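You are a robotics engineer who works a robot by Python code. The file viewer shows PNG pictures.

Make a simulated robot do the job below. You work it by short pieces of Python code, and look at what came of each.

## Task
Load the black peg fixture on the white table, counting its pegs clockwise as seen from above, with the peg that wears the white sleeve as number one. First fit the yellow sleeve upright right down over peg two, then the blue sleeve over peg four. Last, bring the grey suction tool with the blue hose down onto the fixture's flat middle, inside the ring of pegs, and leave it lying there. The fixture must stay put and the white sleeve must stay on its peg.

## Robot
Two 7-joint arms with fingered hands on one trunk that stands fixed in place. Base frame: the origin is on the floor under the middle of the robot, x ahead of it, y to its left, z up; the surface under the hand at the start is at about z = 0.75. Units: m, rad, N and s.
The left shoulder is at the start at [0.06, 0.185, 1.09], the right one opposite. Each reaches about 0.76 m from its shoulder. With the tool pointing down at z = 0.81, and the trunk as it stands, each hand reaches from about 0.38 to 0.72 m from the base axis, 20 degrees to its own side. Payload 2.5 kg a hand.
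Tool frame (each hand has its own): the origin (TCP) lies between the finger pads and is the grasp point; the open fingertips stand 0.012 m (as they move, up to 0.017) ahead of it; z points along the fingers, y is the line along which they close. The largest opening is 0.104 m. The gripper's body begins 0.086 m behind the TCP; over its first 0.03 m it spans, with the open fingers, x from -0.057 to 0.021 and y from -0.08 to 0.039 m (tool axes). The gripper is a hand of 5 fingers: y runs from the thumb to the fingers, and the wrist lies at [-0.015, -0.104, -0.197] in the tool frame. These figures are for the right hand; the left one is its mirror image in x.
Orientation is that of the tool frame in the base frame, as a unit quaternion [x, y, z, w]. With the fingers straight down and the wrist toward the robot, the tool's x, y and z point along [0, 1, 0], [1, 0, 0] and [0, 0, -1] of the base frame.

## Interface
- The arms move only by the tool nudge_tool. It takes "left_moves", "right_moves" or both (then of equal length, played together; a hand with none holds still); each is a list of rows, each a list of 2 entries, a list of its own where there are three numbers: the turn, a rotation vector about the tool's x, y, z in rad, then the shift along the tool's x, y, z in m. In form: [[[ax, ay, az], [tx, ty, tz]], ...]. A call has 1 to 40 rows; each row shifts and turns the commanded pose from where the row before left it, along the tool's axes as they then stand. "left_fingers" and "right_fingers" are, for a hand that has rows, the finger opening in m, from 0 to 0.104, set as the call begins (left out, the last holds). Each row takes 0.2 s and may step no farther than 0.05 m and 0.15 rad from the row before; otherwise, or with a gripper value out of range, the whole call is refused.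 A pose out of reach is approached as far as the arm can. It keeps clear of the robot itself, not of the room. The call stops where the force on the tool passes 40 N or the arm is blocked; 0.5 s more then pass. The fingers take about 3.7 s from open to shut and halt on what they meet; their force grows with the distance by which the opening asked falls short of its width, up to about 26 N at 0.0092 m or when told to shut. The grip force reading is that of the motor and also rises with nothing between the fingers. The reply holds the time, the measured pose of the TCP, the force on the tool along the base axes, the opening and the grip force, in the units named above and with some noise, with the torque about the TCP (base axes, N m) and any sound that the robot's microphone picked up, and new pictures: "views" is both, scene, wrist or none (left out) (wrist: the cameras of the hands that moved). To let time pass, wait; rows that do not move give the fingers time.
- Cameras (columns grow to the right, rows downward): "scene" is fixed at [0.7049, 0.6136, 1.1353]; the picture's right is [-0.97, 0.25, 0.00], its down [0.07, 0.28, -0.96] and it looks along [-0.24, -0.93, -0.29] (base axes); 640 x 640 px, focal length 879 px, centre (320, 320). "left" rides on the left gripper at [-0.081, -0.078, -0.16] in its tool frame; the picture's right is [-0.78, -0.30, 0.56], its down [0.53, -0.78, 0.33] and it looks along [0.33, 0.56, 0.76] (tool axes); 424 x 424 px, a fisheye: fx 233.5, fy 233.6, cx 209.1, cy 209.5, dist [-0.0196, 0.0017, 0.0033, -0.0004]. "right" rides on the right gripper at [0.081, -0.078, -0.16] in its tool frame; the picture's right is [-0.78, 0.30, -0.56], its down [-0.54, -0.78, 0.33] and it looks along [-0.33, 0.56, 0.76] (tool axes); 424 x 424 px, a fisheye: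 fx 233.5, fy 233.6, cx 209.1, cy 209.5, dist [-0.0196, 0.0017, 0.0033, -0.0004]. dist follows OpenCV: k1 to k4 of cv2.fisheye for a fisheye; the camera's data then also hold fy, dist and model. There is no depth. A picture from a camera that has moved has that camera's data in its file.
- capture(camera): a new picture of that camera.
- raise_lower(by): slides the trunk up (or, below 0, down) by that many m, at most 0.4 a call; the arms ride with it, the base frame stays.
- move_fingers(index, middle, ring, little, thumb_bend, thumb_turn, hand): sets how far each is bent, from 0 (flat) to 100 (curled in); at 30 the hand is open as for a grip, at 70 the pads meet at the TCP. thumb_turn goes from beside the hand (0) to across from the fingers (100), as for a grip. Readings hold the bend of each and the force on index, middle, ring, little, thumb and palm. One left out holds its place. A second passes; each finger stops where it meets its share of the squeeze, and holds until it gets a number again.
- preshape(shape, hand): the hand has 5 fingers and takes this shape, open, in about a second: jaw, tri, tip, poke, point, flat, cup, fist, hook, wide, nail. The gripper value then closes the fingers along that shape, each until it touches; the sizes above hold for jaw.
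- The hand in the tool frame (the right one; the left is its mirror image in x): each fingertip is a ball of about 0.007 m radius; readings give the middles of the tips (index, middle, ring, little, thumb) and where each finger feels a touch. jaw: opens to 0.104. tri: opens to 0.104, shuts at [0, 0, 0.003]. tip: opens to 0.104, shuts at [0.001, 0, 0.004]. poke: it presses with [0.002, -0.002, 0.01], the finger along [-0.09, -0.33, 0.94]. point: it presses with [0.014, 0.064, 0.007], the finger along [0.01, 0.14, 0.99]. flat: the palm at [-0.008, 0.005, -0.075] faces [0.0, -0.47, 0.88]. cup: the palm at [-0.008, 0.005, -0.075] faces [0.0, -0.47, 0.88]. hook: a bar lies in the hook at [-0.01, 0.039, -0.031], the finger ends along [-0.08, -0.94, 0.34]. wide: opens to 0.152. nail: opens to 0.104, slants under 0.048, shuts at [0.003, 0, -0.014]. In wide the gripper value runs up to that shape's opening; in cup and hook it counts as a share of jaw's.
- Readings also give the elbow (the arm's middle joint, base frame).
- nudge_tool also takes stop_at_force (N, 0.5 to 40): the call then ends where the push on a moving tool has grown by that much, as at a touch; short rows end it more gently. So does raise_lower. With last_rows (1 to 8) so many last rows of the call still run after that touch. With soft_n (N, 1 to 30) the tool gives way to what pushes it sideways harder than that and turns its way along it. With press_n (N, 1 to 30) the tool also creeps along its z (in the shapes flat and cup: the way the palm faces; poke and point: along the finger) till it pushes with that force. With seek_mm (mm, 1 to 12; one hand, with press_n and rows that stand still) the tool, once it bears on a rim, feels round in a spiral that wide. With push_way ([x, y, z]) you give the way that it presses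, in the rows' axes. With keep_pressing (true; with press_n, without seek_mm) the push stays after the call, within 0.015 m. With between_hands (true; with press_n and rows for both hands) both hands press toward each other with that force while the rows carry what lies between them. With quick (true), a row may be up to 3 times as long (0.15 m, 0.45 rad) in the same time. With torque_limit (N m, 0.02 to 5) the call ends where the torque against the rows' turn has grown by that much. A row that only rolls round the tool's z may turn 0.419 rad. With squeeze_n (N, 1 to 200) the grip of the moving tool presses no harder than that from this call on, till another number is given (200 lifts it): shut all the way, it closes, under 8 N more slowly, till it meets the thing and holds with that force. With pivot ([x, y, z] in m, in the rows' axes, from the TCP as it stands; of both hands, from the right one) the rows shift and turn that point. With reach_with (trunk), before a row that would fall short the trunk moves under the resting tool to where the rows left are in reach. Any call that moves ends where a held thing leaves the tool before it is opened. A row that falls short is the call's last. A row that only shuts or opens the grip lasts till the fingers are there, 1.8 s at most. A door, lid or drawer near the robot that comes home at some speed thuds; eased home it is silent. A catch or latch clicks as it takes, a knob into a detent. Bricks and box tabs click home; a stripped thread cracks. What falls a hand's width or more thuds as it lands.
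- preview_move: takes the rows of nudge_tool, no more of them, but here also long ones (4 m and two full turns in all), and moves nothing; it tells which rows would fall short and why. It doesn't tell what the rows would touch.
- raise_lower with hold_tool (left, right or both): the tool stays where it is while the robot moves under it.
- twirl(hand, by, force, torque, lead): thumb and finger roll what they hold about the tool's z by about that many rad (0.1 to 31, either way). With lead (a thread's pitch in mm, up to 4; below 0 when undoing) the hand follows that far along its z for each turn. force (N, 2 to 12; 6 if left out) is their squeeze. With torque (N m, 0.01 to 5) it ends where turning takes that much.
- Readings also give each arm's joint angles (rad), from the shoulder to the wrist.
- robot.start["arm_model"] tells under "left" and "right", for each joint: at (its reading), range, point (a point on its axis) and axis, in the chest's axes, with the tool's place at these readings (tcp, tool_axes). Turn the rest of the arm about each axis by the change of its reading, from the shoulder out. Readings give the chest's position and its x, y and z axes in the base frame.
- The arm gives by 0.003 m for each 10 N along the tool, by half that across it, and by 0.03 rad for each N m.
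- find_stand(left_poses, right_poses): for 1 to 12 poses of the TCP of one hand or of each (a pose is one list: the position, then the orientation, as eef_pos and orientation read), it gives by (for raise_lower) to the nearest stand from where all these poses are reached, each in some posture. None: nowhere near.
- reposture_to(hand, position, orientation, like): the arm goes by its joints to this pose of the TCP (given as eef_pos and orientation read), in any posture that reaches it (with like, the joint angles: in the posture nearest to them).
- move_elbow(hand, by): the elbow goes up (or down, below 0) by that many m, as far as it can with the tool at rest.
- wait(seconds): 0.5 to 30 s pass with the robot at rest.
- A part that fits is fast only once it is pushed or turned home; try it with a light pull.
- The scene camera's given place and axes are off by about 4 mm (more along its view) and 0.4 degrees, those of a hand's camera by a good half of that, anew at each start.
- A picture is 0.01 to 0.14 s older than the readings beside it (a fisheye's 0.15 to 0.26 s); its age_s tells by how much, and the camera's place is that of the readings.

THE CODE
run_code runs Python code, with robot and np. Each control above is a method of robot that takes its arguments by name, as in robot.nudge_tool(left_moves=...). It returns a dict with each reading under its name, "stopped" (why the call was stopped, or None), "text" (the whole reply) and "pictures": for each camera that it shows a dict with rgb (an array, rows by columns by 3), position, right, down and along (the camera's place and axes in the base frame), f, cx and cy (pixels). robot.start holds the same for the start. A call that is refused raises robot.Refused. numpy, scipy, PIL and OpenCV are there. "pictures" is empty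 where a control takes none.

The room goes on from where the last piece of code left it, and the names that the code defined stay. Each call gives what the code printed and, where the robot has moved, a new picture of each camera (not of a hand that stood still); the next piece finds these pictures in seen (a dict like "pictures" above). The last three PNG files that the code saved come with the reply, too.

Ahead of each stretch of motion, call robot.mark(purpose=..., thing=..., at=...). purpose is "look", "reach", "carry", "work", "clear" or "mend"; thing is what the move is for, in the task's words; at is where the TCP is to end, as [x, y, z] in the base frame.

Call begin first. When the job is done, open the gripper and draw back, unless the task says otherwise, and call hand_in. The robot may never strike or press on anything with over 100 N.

Request:
begin()

```text
The code runs in /workdir/runs/start0.
t: 0.0
left_eef_pos: [0.5517, 0.0285, 1.0106]
left_orientation: [0.708, 0.707, 0.0, 0.0]
left_ft_force: [0.5, -0.1, 0.1]
left_torque: [0.02, 0.0, -0.02]
left_grip_width: 0.1034
left_finger_force: 0.0
left_shape: jaw
left_bend: [30.0, 30.0, 30.0, 30.0, 30.0, 97.0]
left_finger forces: [0.1, 0.0, 0.0, 0.1, 0.0, 0.0]
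left_fingertips: [[-0.0063, 0.0577, 0.003], [0.0114, 0.0585, 0.004], [0.028, 0.0597, -0.0002], [0.0427, 0.0568, -0.0193], [-0.0002, -0.0596, 0.002]]
left_joint angles: [1.25, 0.007, -0.553, 1.421, 0.33, -1.93, 0.586]
left_elbow: [0.3214, 0.1767, 1.0202]
right_eef_pos: [0.5605, -0.1863, 1.0172]
right_orientation: [0.707, 0.707, 0.0, 0.0]
right_ft_force: [0.2, -0.4, -0.5]
right_torque: [0.02, 0.01, 0.0]
right_grip_width: 0.1036
right_finger_force: 0.0
right_shape: jaw
right_bend: [30.0, 30.0, 30.0, 30.0, 30.0, 97.0]
right_finger forces: [0.0, 0.1, 0.0, 0.0, 0.0, 0.0]
right_fingertips: [[0.0063, 0.0581, 0.0028], [-0.0108, 0.0592, 0.0046], [-0.0277, 0.0581, -0.0001], [-0.0435, 0.058, -0.0191], [0.0005, -0.0592, 0.0023]]
right_joint angles: [1.332, 0.56, -0.691, 1.494, 0.82, -1.747, 0.529]
right_elbow: [0.2929, -0.3177, 1.0483]
trunk travel left (down, up): [-0.485, 0.455]
chest position: [-0.0002, -0.0006, 1.0905]
chest axes: [[1.0, 0.0, 0.0], [0.0, 1.0, 0.0], [0.0, 0.0, 1.0]]
at 0 s; pictures: scene, right, left
```

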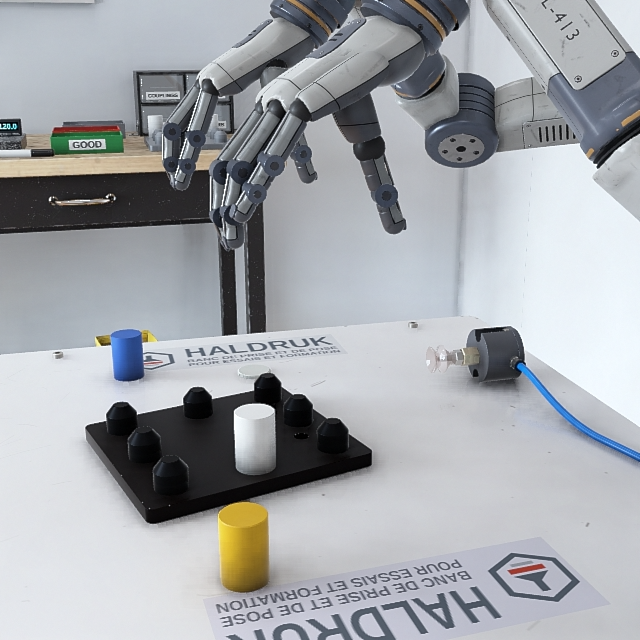

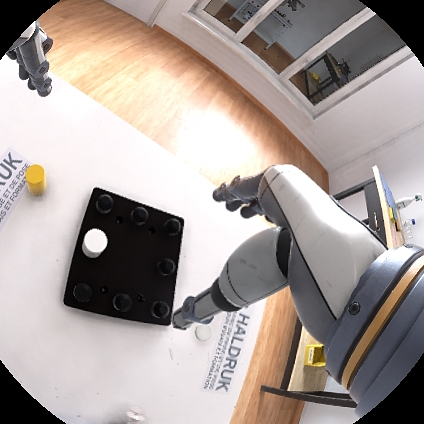

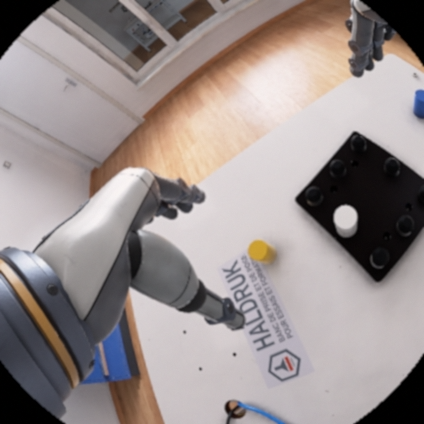

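```python
import cv2, os
from PIL import Image
from scipy.spatial.transform import Rotation as R
S=robot.start
print(S.keys())
for k,v in S['pictures'].items():
    print(k,{a:(b if a!='rgb' else b.shape) for a,b in v.items()})
print(S['arm_model'])
def crop(pic,box,name,scale=3):
    rgb=pic['rgb'] if isinstance(pic,dict) else pic
    x0,y0,x1,y1=box
    im=Image.fromarray(np.asarray(rgb,dtype=np.uint8)).crop(box).resize((int((x1-x0)*scale),int((y1-y0)*scale)),Image.BICUBIC)
    im.save(name)
P0=S['pictures']
crop(P0['scene'],(60,310,400,610),'a.png',3)
crop(P0['scene'],(400,290,640,480),'b.png',4)
crop(P0['right'],(0,140,240,424),'c.png',4)
```

```text
dict_keys(['stopped', 'text', 't', 'left_eef_pos', 'left_orientation', 'left_ft_force', 'left_torque', 'left_grip_width', 'left_finger_force', 'left_shape', 'left_bend', 'left_finger forces', 'left_fingertips', 'left_joint angles', 'left_elbow', 'right_eef_pos', 'right_orientation', 'right_ft_force', 'right_torque', 'right_grip_width', 'right_finger_force', 'right_shape', 'right_bend', 'right_finger forces', 'right_fingertips', 'right_joint angles', 'right_elbow', 'trunk travel left (down, up)', 'chest position', 'chest axes', 'pictures', 'arm_model'])
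scene {'position': array([0.7049, 0.6136, 1.1353]), 'right': array([-0.9679,  0.2515,  0.    ]), 'down': array([ 0.074 ,  0.2849, -0.9557]), 'along': array([-0.2403, -0.925 , -0.2943]), 'f': 879.2, 'cx': 320.0, 'cy': 320.0, 'age_s': 0.095, 'rgb': (640, 640, 3)}
right {'position': array([ 0.4828, -0.1044,  1.1769]), 'right': array([ 0.2954, -0.7765,  0.5566]), 'down': array([-0.777 , -0.5343, -0.3329]), 'along': array([ 0.5559, -0.3342, -0.7611]), 'f': 233.5, 'cx': 209.1, 'cy': 209.5, 'fy': 233.6, 'dist': array([-0.0196,  0.0017,  0.0033, -0.0004]), 'model': 'fisheye', 'age_s': 0.217, 'rgb': (424, 424, 3)}
left {'position': array([ 0.4736, -0.0532,  1.169 ]), 'right': array([-0.2961, -0.7767, -0.5559]), 'down': array([-0.7779,  0.5338, -0.3315]), 'along': array([ 0.5542,  0.3343, -0.7623]), 'f': 233.5, 'cx': 209.1, 'cy': 209.5, 'fy': 233.6, 'dist': array([-0.0196,  0.0017,  0.0033, -0.0004]), 'model': 'fisheye', 'age_s': 0.183, 'rgb': (424, 424, 3)}
{'left': {'at': [1.25018, 0.00628, -0.55292, 1.41983, 0.32952, -1.93121, 0.58713], 'range': [[-1.15192, 2.96706], [-0.40143, 2.56563], [-2.56563, 2.56563], [0.03491, 2.51327], [-2.86234, 2.86234], [-2.00713, 2.00713], [-3.00197, 3.00197]], 'point': [[0.06, 0.1262, 0.0], [0.06, 0.185, 0.0], [0.1369, 0.1855, -0.0255], [0.3217, 0.1762, -0.069], [0.3738, 0.1348, -0.0152], [0.4465, 0.0432, 0.1174], [0.4795, 0.0432, 0.0735]], 'axis': [[0.0, -1.0, 0.0], [0.3152, 0.0, 0.949], [-0.949, -0.0063, 0.3151], [-0.1604, -0.851, -0.5], [-0.4109, 0.5182, -0.7501], [-0.4421, -0.8328, -0.3331], [-0.6012, -0.0005, 0.7991]], 'slides': [False, False, False, False, False, False, False], 'tcp': [0.5508, 0.0283, -0.0799], 'tool_axes': [[-0.0006, 1.0, 0.0001], [1.0, 0.0006, -0.0008], [-0.0008, 0.0001, -1.0]]}, 'right': {'at': [1.33256, 0.56043, -0.69045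, 1.49348, 0.82083, -1.74742, 0.52849], 'range': [[-1.15192, 2.96706], [-0.40143, 2.56563], [-2.56563, 2.56563], [0.03491, 2.51327], [-2.86234, 2.86234], [-2.00713, 2.00713], [-3.00197, 3.00197]], 'point': [[0.06, -0.1262, 0.0], [0.06, -0.185, 0.0], [0.1267, -0.2281, -0.0162], [0.2924, -0.3178, -0.0406], [0.3558, -0.2879, 0.0086], [0.4571, -0.2, 0.1238], [0.4902, -0.2001, 0.0799]], 'axis': [[0.0, -1.0, 0.0], [-0.2361, 0.0, -0.9717], [0.823, -0.5316, -0.1999], [-0.2479, -0.653, 0.7156], [0.5731, 0.4967, 0.6518], [0.4026, -0.8634, 0.304], [0.602, -0.0005, -0.7985]], 'slides': [False, False, False, False, False, False, False], 'tcp': [0.5616, -0.1852, -0.0734], 'tool_axes': [[0.0, 1.0, -0.0006], [1.0, 0.0, 0.0002], [0.0002, -0.0006, -1.0]]}}
at 0 s; pictures: a.png, b.png, c.png
```

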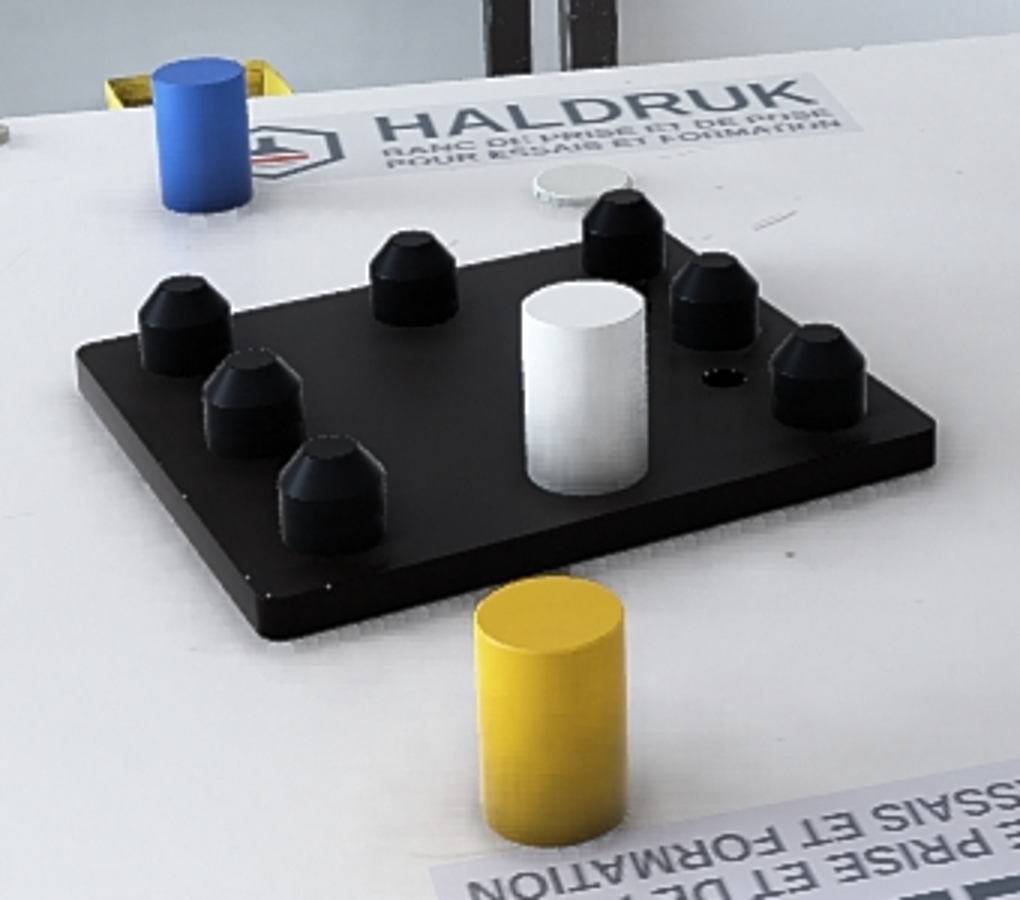

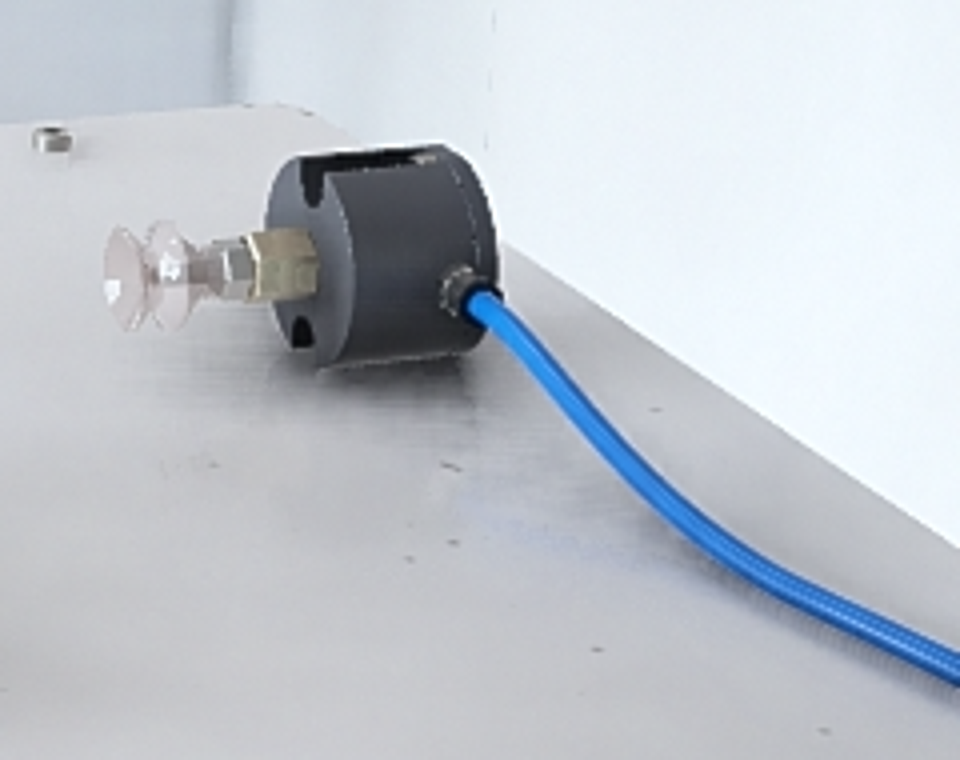

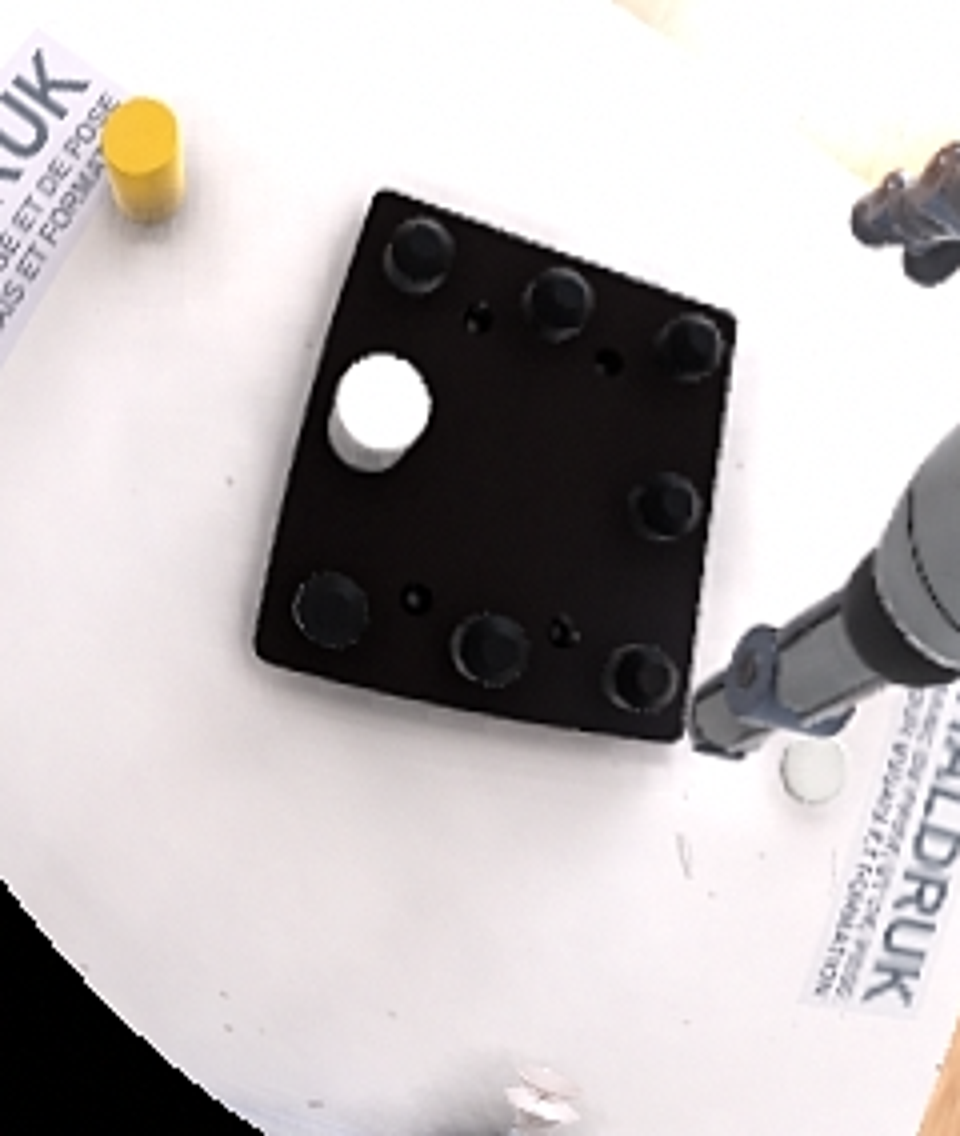

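```python
def ray(p,u,v):
    if p.get('model')=='fisheye':
        x=(u-p['cx'])/p['f']; y=(v-p['cy'])/p['fy']
        td=np.hypot(x,y); th=td; k=p['dist']
        for _ in range(20):
            th=td/(1+k[0]*th**2+k[1]*th**4+k[2]*th**6+k[3]*th**8)
        s=np.sin(th)/max(td,1e-12)
        d=p['right']*x*s+p['down']*y*s+p['along']*np.cos(th)
    else:
        d=p['right']*(u-p['cx'])/p['f']+p['down']*(v-p['cy'])/p['f']+p['along']
    return np.array(p['position']),d/np.linalg.norm(d)
def proj(p,X):
    X=np.asarray(X,float)
    d=X-p['position']; x=d@p['right']; y=d@p['down']; z=d@p['along']
    if p.get('model')=='fisheye':
        r=np.hypot(x,y); th=np.arctan2(r,z); k=p['dist']
        td=th*(1+k[0]*th**2+k[1]*th**4+k[2]*th**6+k[3]*th**8)
        return np.stack([p['cx']+p['f']*td*x/r,p['cy']+p['fy']*td*y/r],-1)
    return np.stack([p['cx']+p['f']*x/z,p['cy']+p['f']*y/z],-1)
def onz(p,u,v,z):
    o,d=ray(p,u,v); return o+d*(z-o[2])/d[2]
def tri(obs):
    A=np.zeros((3,3)); b=np.zeros(3)
    for p,u,v in obs:
        o,d=ray(p,u,v); M=np.eye(3)-np.outer(d,d); A+=M; b+=M@o
    X=np.linalg.solve(A,b)
    return X,[np.round(proj(p,X)-[u,v],1) for p,u,v in obs]
def cap(cam,n=6):
    ps=[]
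    for i in range(n):
        r=robot.capture(camera=cam); ps.append(r['pictures'][cam])
    p=dict(ps[0]); p['rgb']=np.mean([q['rgb'].astype(float) for q in ps],0)
    for k in ['position','right','down','along']: p[k]=np.mean([q[k] for q in ps],0)
    return p
np.set_printoptions(precision=4,suppress=True)
A0={c:cap(c) for c in ['scene','left','right']}
for c in A0: print(c,A0[c]['position'],A0[c]['along'])
def crop(pic,box,name,scale=3,gamma=1.0,grid=0,pts=None):
    from PIL import ImageDraw
    rgb=pic['rgb'] if isinstance(pic,dict) else pic
    rgb=255*(np.asarray(rgb,float)/255)**gamma
    x0,y0,x1,y1=box
    im=Image.fromarray(np.asarray(rgb,dtype=np.uint8)).crop(box).resize((int((x1-x0)*scale),int((y1-y0)*scale)),Image.BICUBIC)
    d=ImageDraw.Draw(im)
    if grid:
        for x in range((x0//grid+1)*grid,x1,grid):
            X=(x-x0+.5)*scale; d.line([(X,0),(X,8)],fill=(255,0,0)); d.text((X+2,8),str(x),fill=(255,0,0))
        for y in range((y0//grid+1)*grid,y1,grid):
            Y=(y-y0+.5)*scale; d.line([(0,Y),(8,Y)],fill=(255,0,0)); d.text((10,Y-5),str(y),fill=(255,0,0))
    if pts is not None:
        for u,v in np.asarray(pts).reshape(-1,2):
            X=(u-x0+.5)*scale;Y=(v-y0+.5)*scale
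            d.ellipse([X-1,Y-1,X+1,Y+1],fill=(255,0,0))
    im.save(name)
crop(A0['left'],(230,70,424,300),'a.png',5,0.55,10)
crop(A0['right'],(10,150,200,340),'b.png',5,0.55,10)
crop(A0['scene'],(70,350,390,540),'c.png',4,0.55,10)
```

```text
scene [0.7049 0.6136 1.1353] [-0.2403 -0.925  -0.2943]
left [ 0.4736 -0.0532  1.1689] [ 0.5542  0.3343 -0.7623]
right [ 0.4828 -0.1045  1.1769] [ 0.5559 -0.3342 -0.7611]
at 3 s; pictures: a.png, b.png, c.png
```

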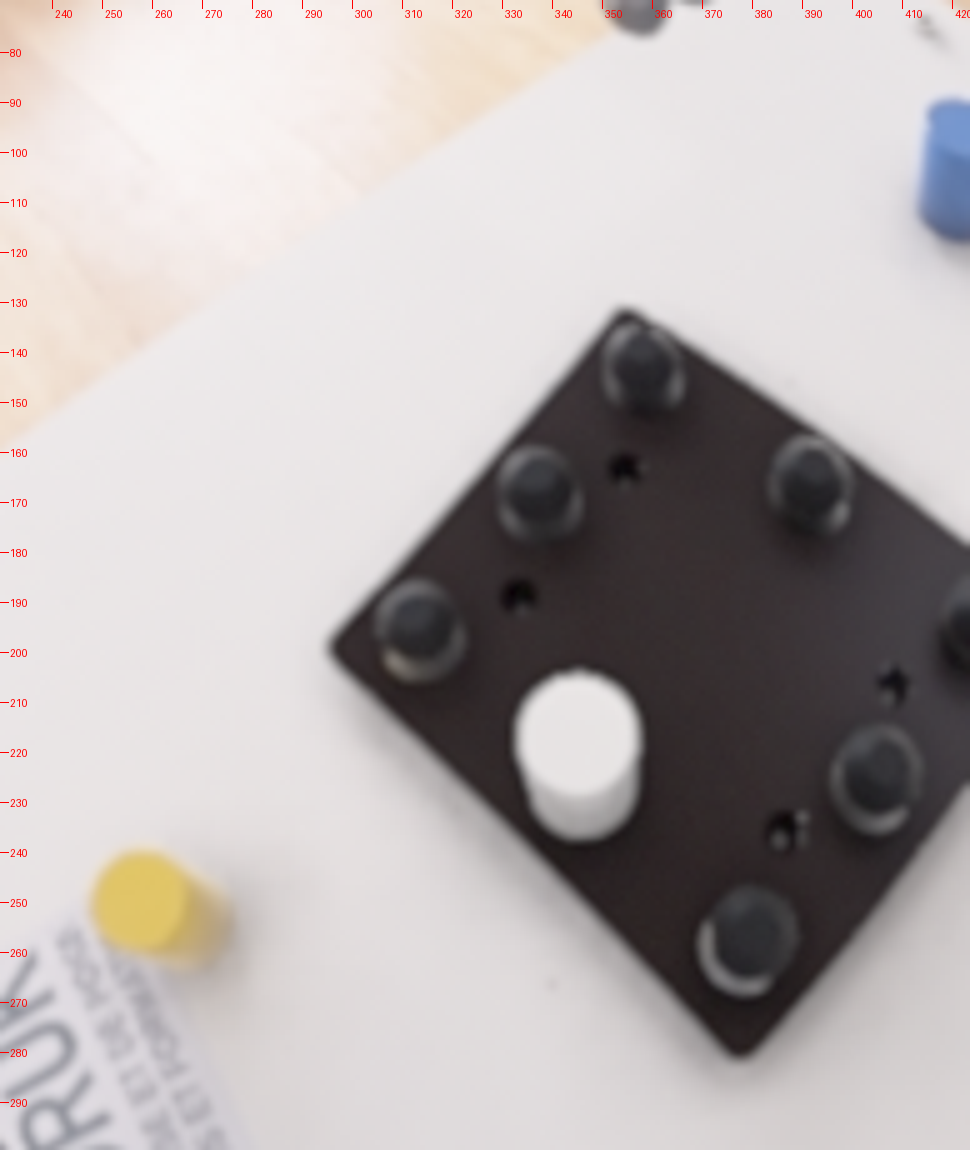

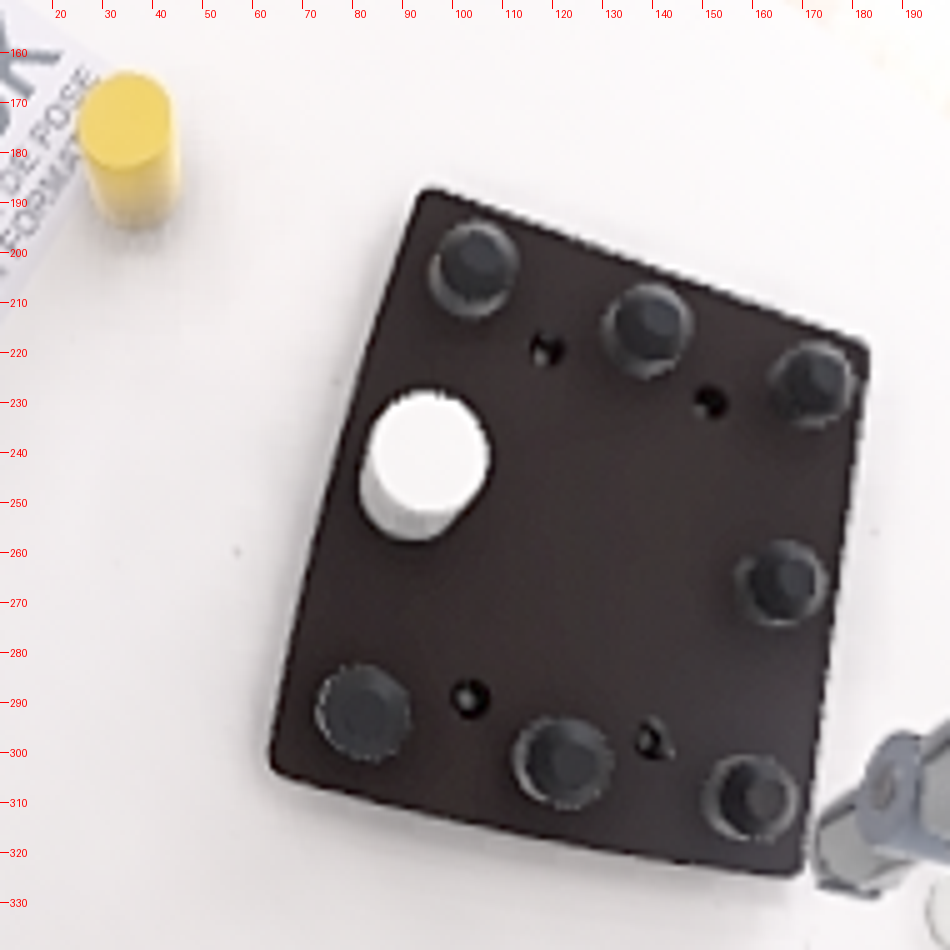

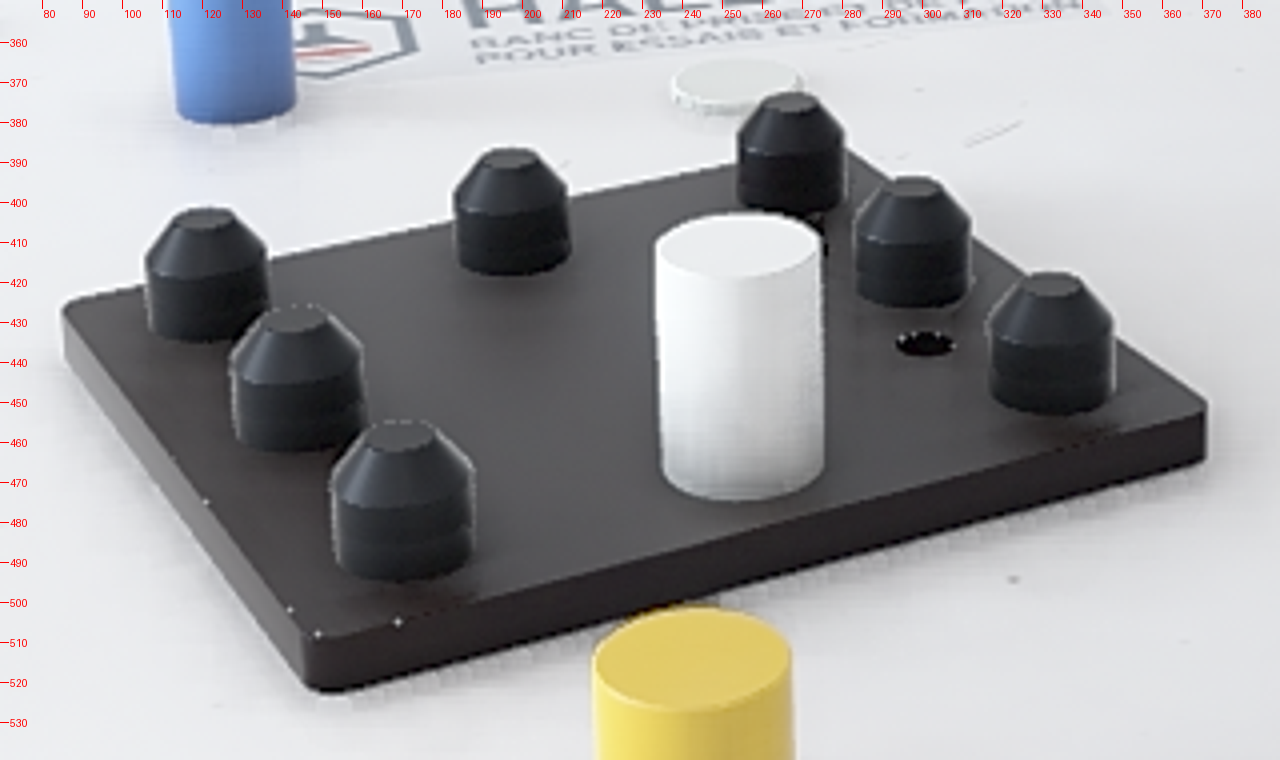

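```python
sc,lc,rc=A0['scene'],A0['left'],A0['right']
obs={'P2':[(169.5,458.3),(312.9,193.5),(105.3,201.3)],
'P3':[(143.3,429),(336.9,166.1),(140.7,213.5)],
'P4':[(121,404.3),(358.1,140.9),(173.9,224.9)],
'P5':[(197.3,389),(391.7,164.3),(168.1,265.5)],
'P6':[(267.3,375),None,(162.3,309.1)],
'P7':[(297.8,396.3),(405.5,223.1),(124.3,302.1)],
'P8':[(332.8,420.5),(379.9,255.7),(83.1,291.9)],
'W':[(253.8,410.8),(345.1,216.1),(95.3,239.7)],
'Y':[(242.5,514),(257.3,249.7),(34.7,173.3)]}
T={}
for k,o in obs.items():
    X,e=tri([(p,*uv) for p,uv in zip([sc,lc,rc],o) if uv is not None]); T[k]=X; print(k,X,e)
crop(sc,(95,315,165,395),'a.png',10,0.8,10)
crop(sc,(205,490,285,605),'b.png',8,0.8,10)
crop(sc,(415,315,545,400),'c.png',8,0.7,10)
```

```text
P2 [ 0.6518 -0.0832  0.7964] [array([6.6, 2.7]), array([-0.6, -2.2]), array([ 0.9, -1. ])]
P3 [ 0.6696 -0.1491  0.7966] [array([6.3, 3.2]), array([-0.6, -2.3]), array([ 0.8, -1.1])]
P4 [ 0.6871 -0.2156  0.7958] [array([5.9, 3.4]), array([-0.7, -2.3]), array([ 0.8, -1. ])]
P5 [ 0.6097 -0.2347  0.798 ] [array([5.1, 2.4]), array([-0. , -2.4]), array([ 0.3, -1.4])]
P6 [ 0.534  -0.2556  0.8004] [array([3.2, 0.7]), array([ 1.3, -1.5])]
P7 [ 0.5154 -0.1884  0.8001] [array([4., 1.]), array([ 0.5, -2. ]), array([-0.1, -1.4])]
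P8 [ 0.4979 -0.123   0.8   ] [array([3.2, 0.4]), array([ 0.3, -1.3]), array([ 0.2, -1. ])]
W [ 0.5757 -0.1032  0.8257] [array([4.4, 1.2]), array([-0.5, -1.4]), array([ 1. , -0.8])]
Y [0.6121 0.0475 0.8102] [array([5.5, 1.3]), array([-0.6, -1.7]), array([ 0.6, -0.3])]
at 3 s; pictures: a.png, b.png, c.png
```

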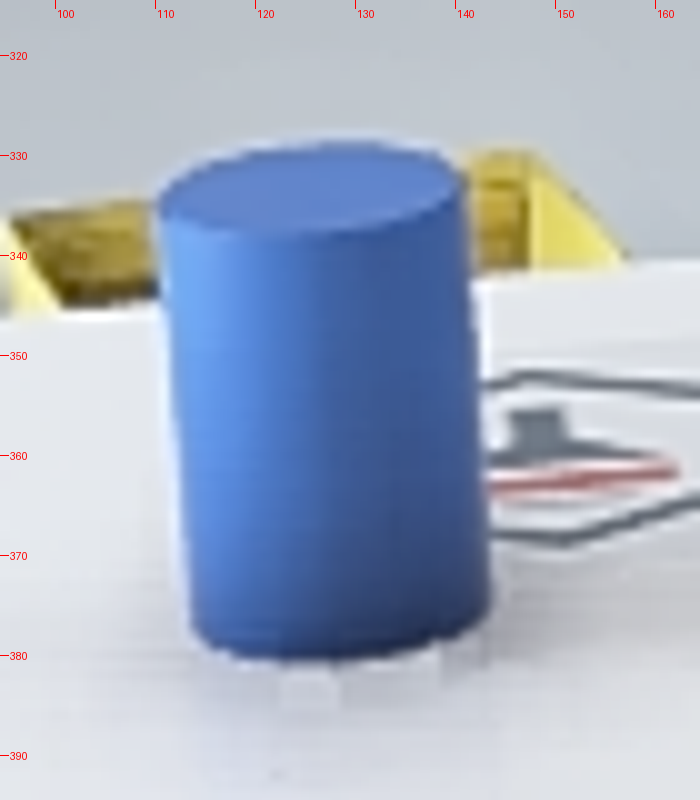

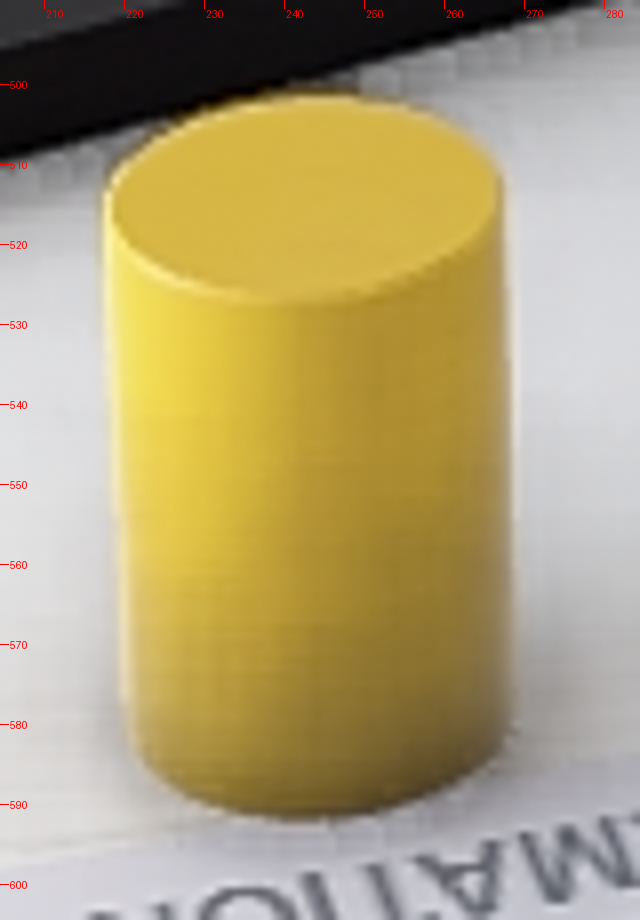

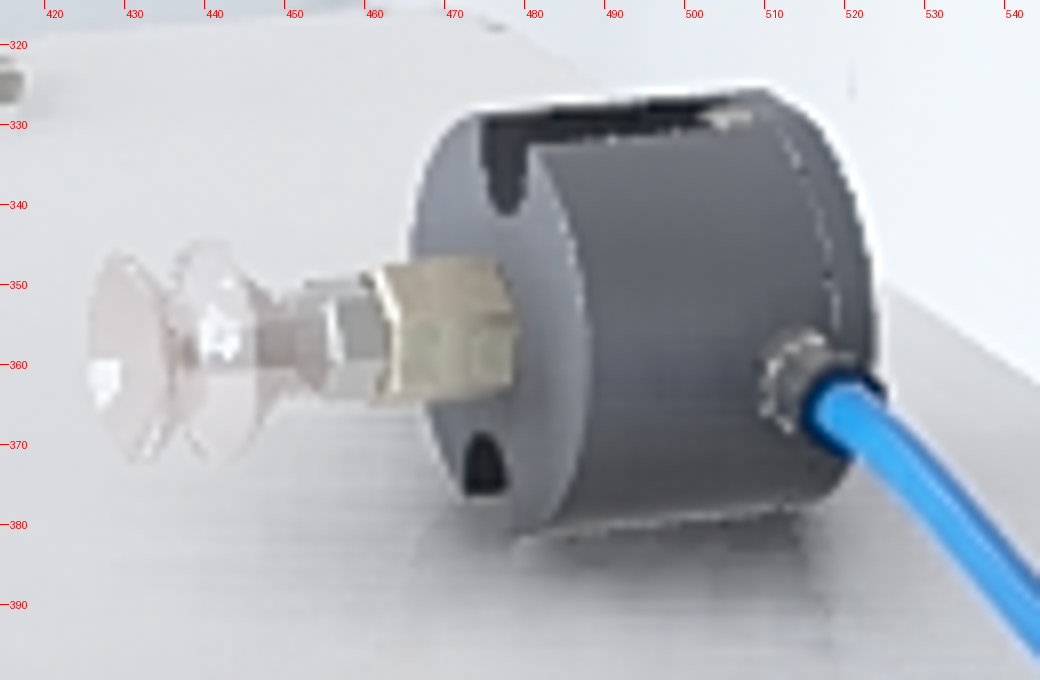

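```python
def pose(r,h): return np.array(r[h+'_eef_pos'],float),R.from_quat(r[h+'_orientation'])
def tips(r,h):
    p,Q=pose(r,h); return p+Q.apply(np.array(r[h+'_fingertips']))
def ballpts(p,X,rad=0.007,n=24):
    d=X-p['position']; d/=np.linalg.norm(d); a=np.cross(d,[0,0,1.]); a/=np.linalg.norm(a); b=np.cross(d,a)
    t=np.linspace(0,2*np.pi,n,endpoint=False)
    return proj(p,X+rad*(np.outer(np.cos(t),a)+np.outer(np.sin(t),b)))
allt=np.vstack([tips(S,'left'),tips(S,'right')])
crop(sc,(150,120,420,260),'a.png',5,0.7,10,pts=np.vstack([ballpts(sc,X) for X in allt]))
crop(lc,(140,160,270,340),'b.png',6,0.7,10,pts=np.vstack([ballpts(lc,X) for X in allt]))
crop(rc,(150,160,280,340),'c.png',6,0.7,10,pts=np.vstack([ballpts(rc,X) for X in allt]))
print('blue top',onz(sc,125.5+5,333.3+2.5,0.81))
print('tool face',onz(sc,477+3,355.5,0.78),'cup',onz(sc,430+3,359,0.78),'rear',onz(sc,513+3,352,0.78))
print('hole',onz(lc,234,408,0.75),'hose',onz(sc,640,458,0.753),onz(sc,590,430,0.753),onz(lc,285,423,0.753))
```

```text
blue top [ 0.6732 -0.4037  0.81  ]
tool face [ 0.2636 -0.3125  0.78  ] cup [ 0.3235 -0.3151  0.78  ] rear [ 0.2154 -0.3134  0.78  ]
hole [0.3379 0.2341 0.75  ] hose [ 0.205  -0.0651  0.753 ] [ 0.2169 -0.1366  0.753 ] [0.2815 0.1391 0.753 ]
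at 3 s; pictures: a.png, b.png, c.png
```

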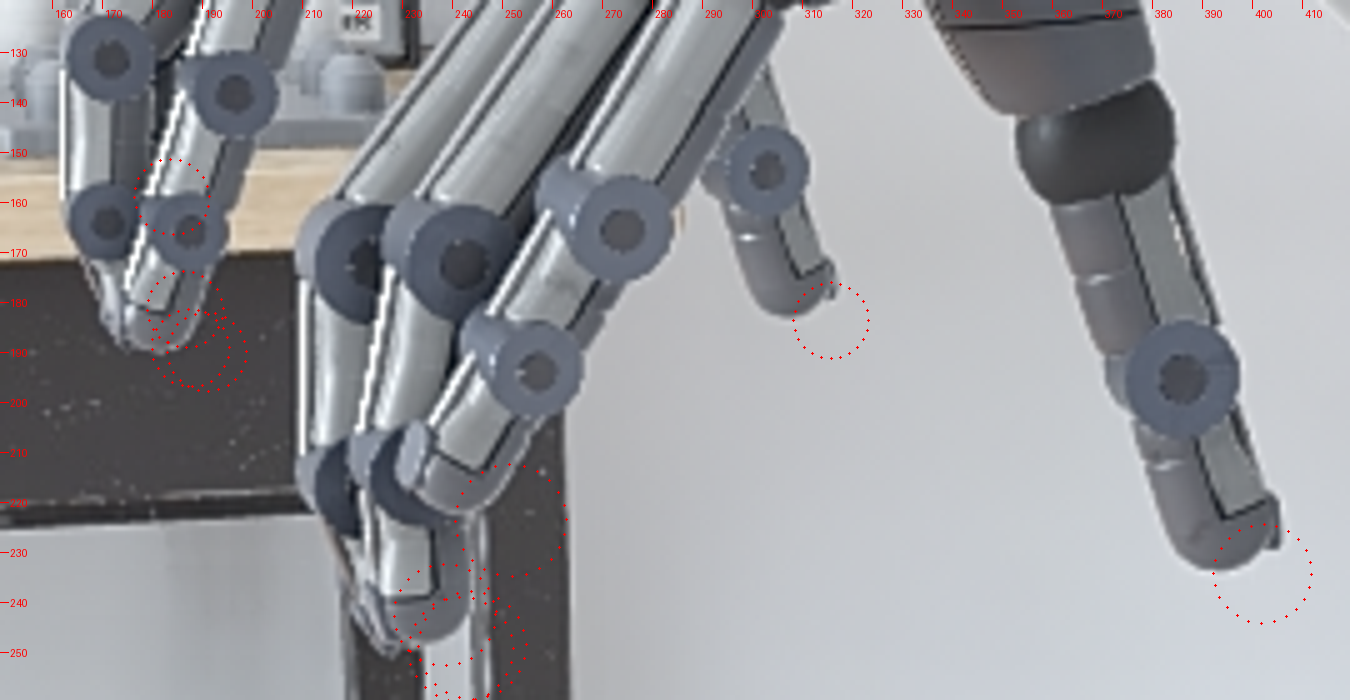

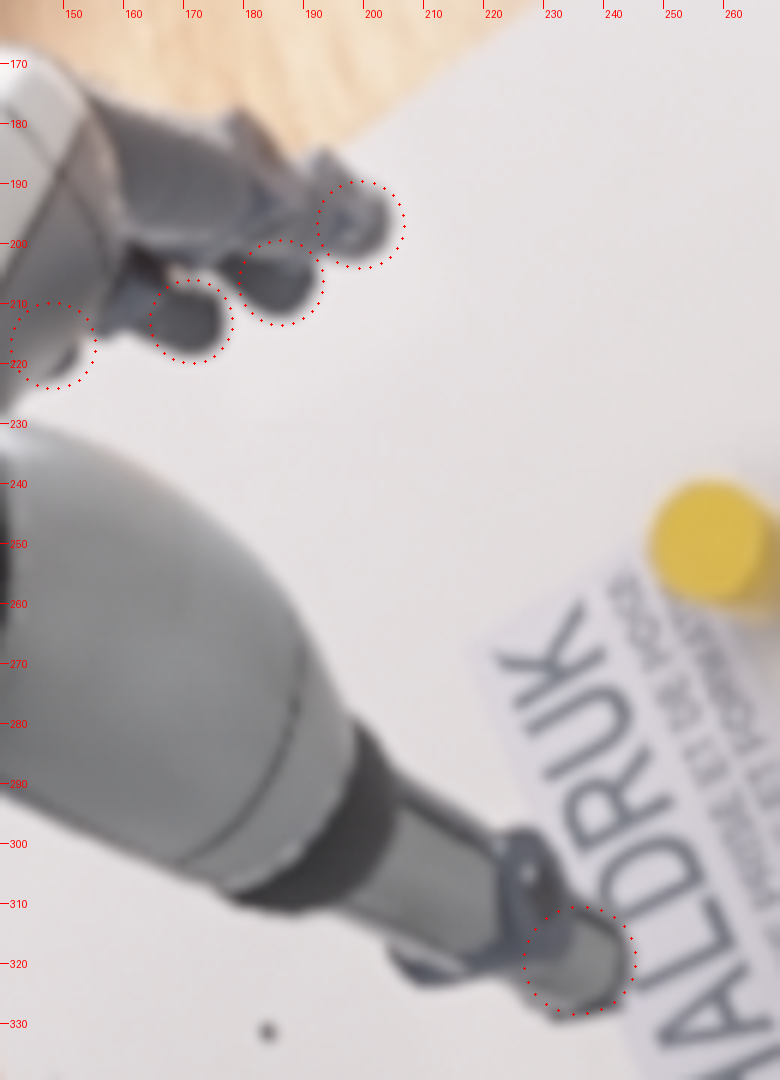

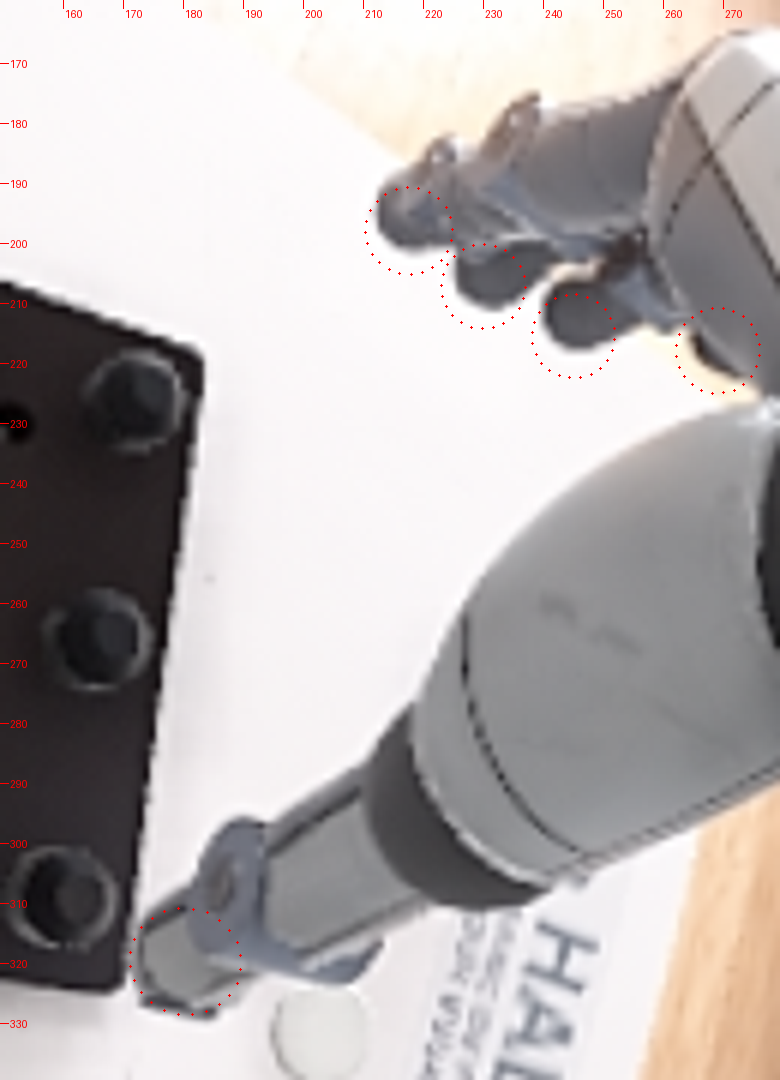

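```python
from scipy.optimize import least_squares
def corr(p,c):
    q=dict(p); M=np.stack([p['right'],p['down'],p['along']],1)
    U,_,Vt=np.linalg.svd(M); M=U@Vt
    q['position']=p['position']+M@c[:3]; M2=M@R.from_rotvec(c[3:]).as_matrix()
    q['right'],q['down'],q['along']=M2.T; return q
def meanread(n=8):
    rs=[robot.capture(camera='scene') for _ in range(n)]
    out={}
    for k in rs[0]:
        if k.startswith(('left_','right_')):
            try: out[k]=np.mean([np.array(r[k],float) for r in rs],0)
            except Exception: out[k]=rs[-1][k]
    return out,rs
M0,rs=meanread()
print(rs[0].keys())
if 'left_eef_pos' in M0:
    print(M0['left_eef_pos'],np.std([r['left_eef_pos'] for r in rs],0),M0['right_eef_pos'])
else: M0=S
OBS=[]  # (cam, pic, name or xyz, u, v, sigma)
for k,o in obs.items():
    for c,uv in zip(['scene','left','right'],o):
        if uv: OBS.append((c,A0[c],k,*uv,0.5))
tl,tr=tips(M0,'left'),tips(M0,'right')
OBS+=[('scene',sc,tl[4],393.9,224.3,1.2),('scene',sc,tr[4],306.9,175.7,1.2),('scene',sc,tl[3],238.9,213.5,1.5),('scene',sc,tl[2],234.3,238.9,1.5),('scene',sc,tr[0],181.9,183.5,1.5),
('left',lc,tl[0],198.2,197.2,1),('left',lc,tl[1],185.8,206.7,1),('left',lc,tl[2],171.2,212.5,1),
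('right',rc,tr[0],218,195.2,1),('right',rc,tr[1],231.2,205.2,1),('right',rc,tr[2],246,212.2,1),
('scene',sc,'B',125.5,333.3,0.5),('left',lc,'B',423.5,95.5,1.5)]
T['B']=np.array([0.673,-0.40,0.81])
CAMS=['scene','left','right']; CC={c:np.zeros(6) for c in CAMS}
def bundle(verbose=True):
    names=list(T)
    def unpack(x): return {c:x[6*i:6*i+6] for i,c in enumerate(CAMS)},{n:x[18+3*i:21+3*i] for i,n in enumerate(names)}
    def res(x):
        C,X=unpack(x); r=[]
        for c,p,n,u,v,s in OBS:
            r+=list((proj(corr(p,C[c]),X[n] if isinstance(n,str) else n)-[u,v])/s)
        r+=list(C['scene']/[.004,.004,.007,.007,.007,.007])
        for c in CAMS[1:]: r+=list(C[c]/[.002,.002,.003,.004,.004,.004])
        z=np.array([X['P%d'%i][2] for i in range(2,9)]); r+=list((z-z.mean())/0.0002)
        r.append((X['Y'][2]-X['B'][2])/0.0003); r.append((X['Y'][2]-0.81)/0.004)
        for a,b,c in [('P2','P3','P4'),('P4','P5','P6'),('P6','P7','P8'),('P8','W','P2')]:
            r+=list(((X[a]+X[c])/2-X[b])[:2]/0.0005)
        return np.array(r)
    x0=np.concatenate([CC[c] for c in CAMS]+[T[n] for n in names])
    s=least_squares(res,x0,x_scale=0.001); C,X=unpack(s.x); CC.update(C); T.update(X)
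    sd=np.sqrt(np.diag(np.linalg.inv(s.jac.T@s.jac))); _,SD=unpack(sd)
    if verbose:
        print('cost',2*s.cost,len(s.fun)-len(x0),'max',np.abs(s.fun).max())
        for c in CAMS: print(c,CC[c])
        for n in names: print(n,T[n],SD[n])
    return s
s=bundle()
```

```text
dict_keys(['stopped', 'text', 'taken', 'pictures'])
cost 36.796196785548375 65 max 1.8570949139182744
scene [ 0.0037  0.0046  0.0115 -0.0014  0.0042  0.0035]
left [ 0.0007  0.0006 -0.0035  0.0018  0.0001 -0.0001]
right [-0.0008  0.0024  0.0001 -0.0006  0.0015  0.0003]
P2 [ 0.6489 -0.0842  0.7944] [0.0009 0.0009 0.0014]
P3 [ 0.6661 -0.1505  0.7945] [0.001  0.001  0.0014]
P4 [ 0.6831 -0.2166  0.7944] [0.0011 0.0012 0.0014]
P5 [ 0.6061 -0.237   0.7945] [0.0009 0.0012 0.0014]
P6 [ 0.529  -0.2575  0.7945] [0.0009 0.0014 0.0014]
P7 [ 0.5117 -0.191   0.7945] [0.0008 0.0011 0.0014]
P8 [ 0.4943 -0.1245  0.7945] [0.0008 0.001  0.0014]
W [ 0.5721 -0.1043  0.8215] [0.0007 0.0009 0.0013]
Y [0.6093 0.0472 0.8076] [0.0007 0.001  0.0013]
B [ 0.6687 -0.4042  0.8075] [0.0014 0.0036 0.0013]
at 6 s; pictures: none, as the robot has not moved
```

```python
from scipy.interpolate import CubicSpline
from scipy.spatial.transform import Slerp
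R0=R.from_matrix(np.array([[0,1,0],[1,0,0],[0,0,-1.]]).T)
def ori(yaw,pitch=0,roll=0): return R.from_euler('z',yaw,degrees=True)*R.from_euler('y',-pitch,degrees=True)*R.from_euler('x',roll,degrees=True)*R0
CMD={h:pose(S,h) for h in ['left','right']}
def torows(start,poses):
    p,Q=start; rows=[]
    for p2,Q2 in poses:
        rows.append([(Q.inv()*Q2).as_rotvec().tolist(),Q.inv().apply(np.array(p2)-p).tolist()]); p,Q=np.array(p2),Q2
    return rows
def path(start,wps,Q1=None,step=0.035,astep=0.12,blend=0.04,n=None,rwin=(0,1)):
    p0,Q0=start; Q1=Q0 if Q1 is None else Q1
    W=[np.array(p0,float)]+[np.array(w,float) for w in wps]; pts=[W[0]]
    for i in range(1,len(W)-1):
        a,b,c=W[i-1:i+2]; la,lb=np.linalg.norm(a-b),np.linalg.norm(c-b)
        A=b+(a-b)/la*min(blend,la*(0.8 if i==1 else 0.5)); B=b+(c-b)/lb*min(blend,lb*(0.8 if i==len(W)-2 else 0.5))
        pts+=[(1-t)**2*A+2*t*(1-t)*b+t*t*B for t in np.linspace(0,1,15)]
    pts.append(W[-1]); pts=np.array(pts)
    sl=np.r_[0,np.cumsum(np.linalg.norm(np.diff(pts,axis=0),axis=1)+1e-9)]; L=sl[-1]
    rv=(Q0.inv()*Q1).as_rotvec(); ang=np.linalg.norm(rv)
    if n is None: n=int(max(2,np.ceil(1.35*max(L/step,ang/astep/(rwin[1]-rwin[0])))))
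    t=(np.arange(n)+.5)/n; v=np.minimum(1,np.minimum(t,1-t)/0.25); u=np.cumsum(v)/v.sum()
    return [(np.array([np.interp(x*L,sl,pts[:,k]) for k in range(3)]),Q0*R.from_rotvec(rv*np.clip((x-rwin[0])/(rwin[1]-rwin[0]),0,1))) for x in u]
def show(r,h):
    p,Q=pose(r,h)
    print('t',r['t'],'stopped',r['stopped'],'| pos',p,'ypr',np.round((Q*R0.inv()).as_euler('ZYX',degrees=True),1),'F',r[h+'_ft_force'],'T',r[h+'_torque'],'w',r[h+'_grip_width'],'gf',r[h+'_finger_force'],r[h+'_finger forces'])
def play(h,poses,fingers=None,**kw):
    a={h+'_moves':torows(CMD[h],poses)}
    if fingers is not None: a[h+'_fingers']=fingers
    r=robot.nudge_tool(**a,**kw)
    CMD[h]=poses[-1] if (r['stopped'] is None and not any(k in kw for k in ['soft_n','press_n'])) else pose(r,h)
    show(r,h); return r
def prev(h,poses,start=None):
    print(robot.preview_move(**{h+'_moves':torows(start or CMD[h],poses)})['text'])
def pl(p,Q): return list(map(float,p))+list(map(float,Q.as_quat()))
prev('left',[([0.609,0.045,0.85],ori(-15)),([0.609,0.045,0.79],ori(-15)),([0.609,0.045,0.86],ori(-15)),([0.648,-0.086,0.86],ori(-25)),([0.648,-0.086,0.80],ori(-25)),([0.648,-0.086,0.88],ori(-25)),([0.56,0.12,0.93],ori(-10))])
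prev('right',[([0.669,-0.402,0.85],ori(-15)),([0.669,-0.402,0.79],ori(-15)),([0.669,-0.402,0.86],ori(-15)),([0.683,-0.214,0.86],ori(-5)),([0.683,-0.214,0.80],ori(-5)),([0.683,-0.214,0.88],ori(-5))])
for y0 in [-90,0,90]:
    print(y0,robot.find_stand(right_poses=[pl([0.245,-0.313,0.78],ori(y0)),pl([0.245,-0.313,0.87],ori(y0)),pl([0.57,-0.18,0.87],ori(y0+12)),pl([0.57,-0.18,0.79],ori(y0+12))])['text'])
```

```text
left hand would fall short: row 4, 5, 6 (row 4: the arm is stretched; short by 0.019 m and 0.017 rad; another posture of the arm reaches the last pose; with reach_with the robot looks for a place from which the rows are in reach)
left fingertips at the last pose, as now bent (base frame): [[0.615, 0.104, 0.926], [0.619, 0.121, 0.925], [0.623, 0.137, 0.929], [0.622, 0.152, 0.948], [0.501, 0.13, 0.927]]
right hand would fall short: row 1, 2, 3, 4 (row 1: the arm is stretched; short by 0.025 m and 0.017 rad; another posture of the arm reaches the last pose; with reach_with the robot looks for a place from which the rows are in reach)
right fingertips at the last pose, as now bent (base frame): [[0.742, -0.212, 0.876], [0.742, -0.229, 0.875], [0.74, -0.246, 0.879], [0.737, -0.261, 0.898], [0.625, -0.208, 0.877]]
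-90 by: None
0 by: 0.1
90 by: None
at 8 s; pictures: scene
```

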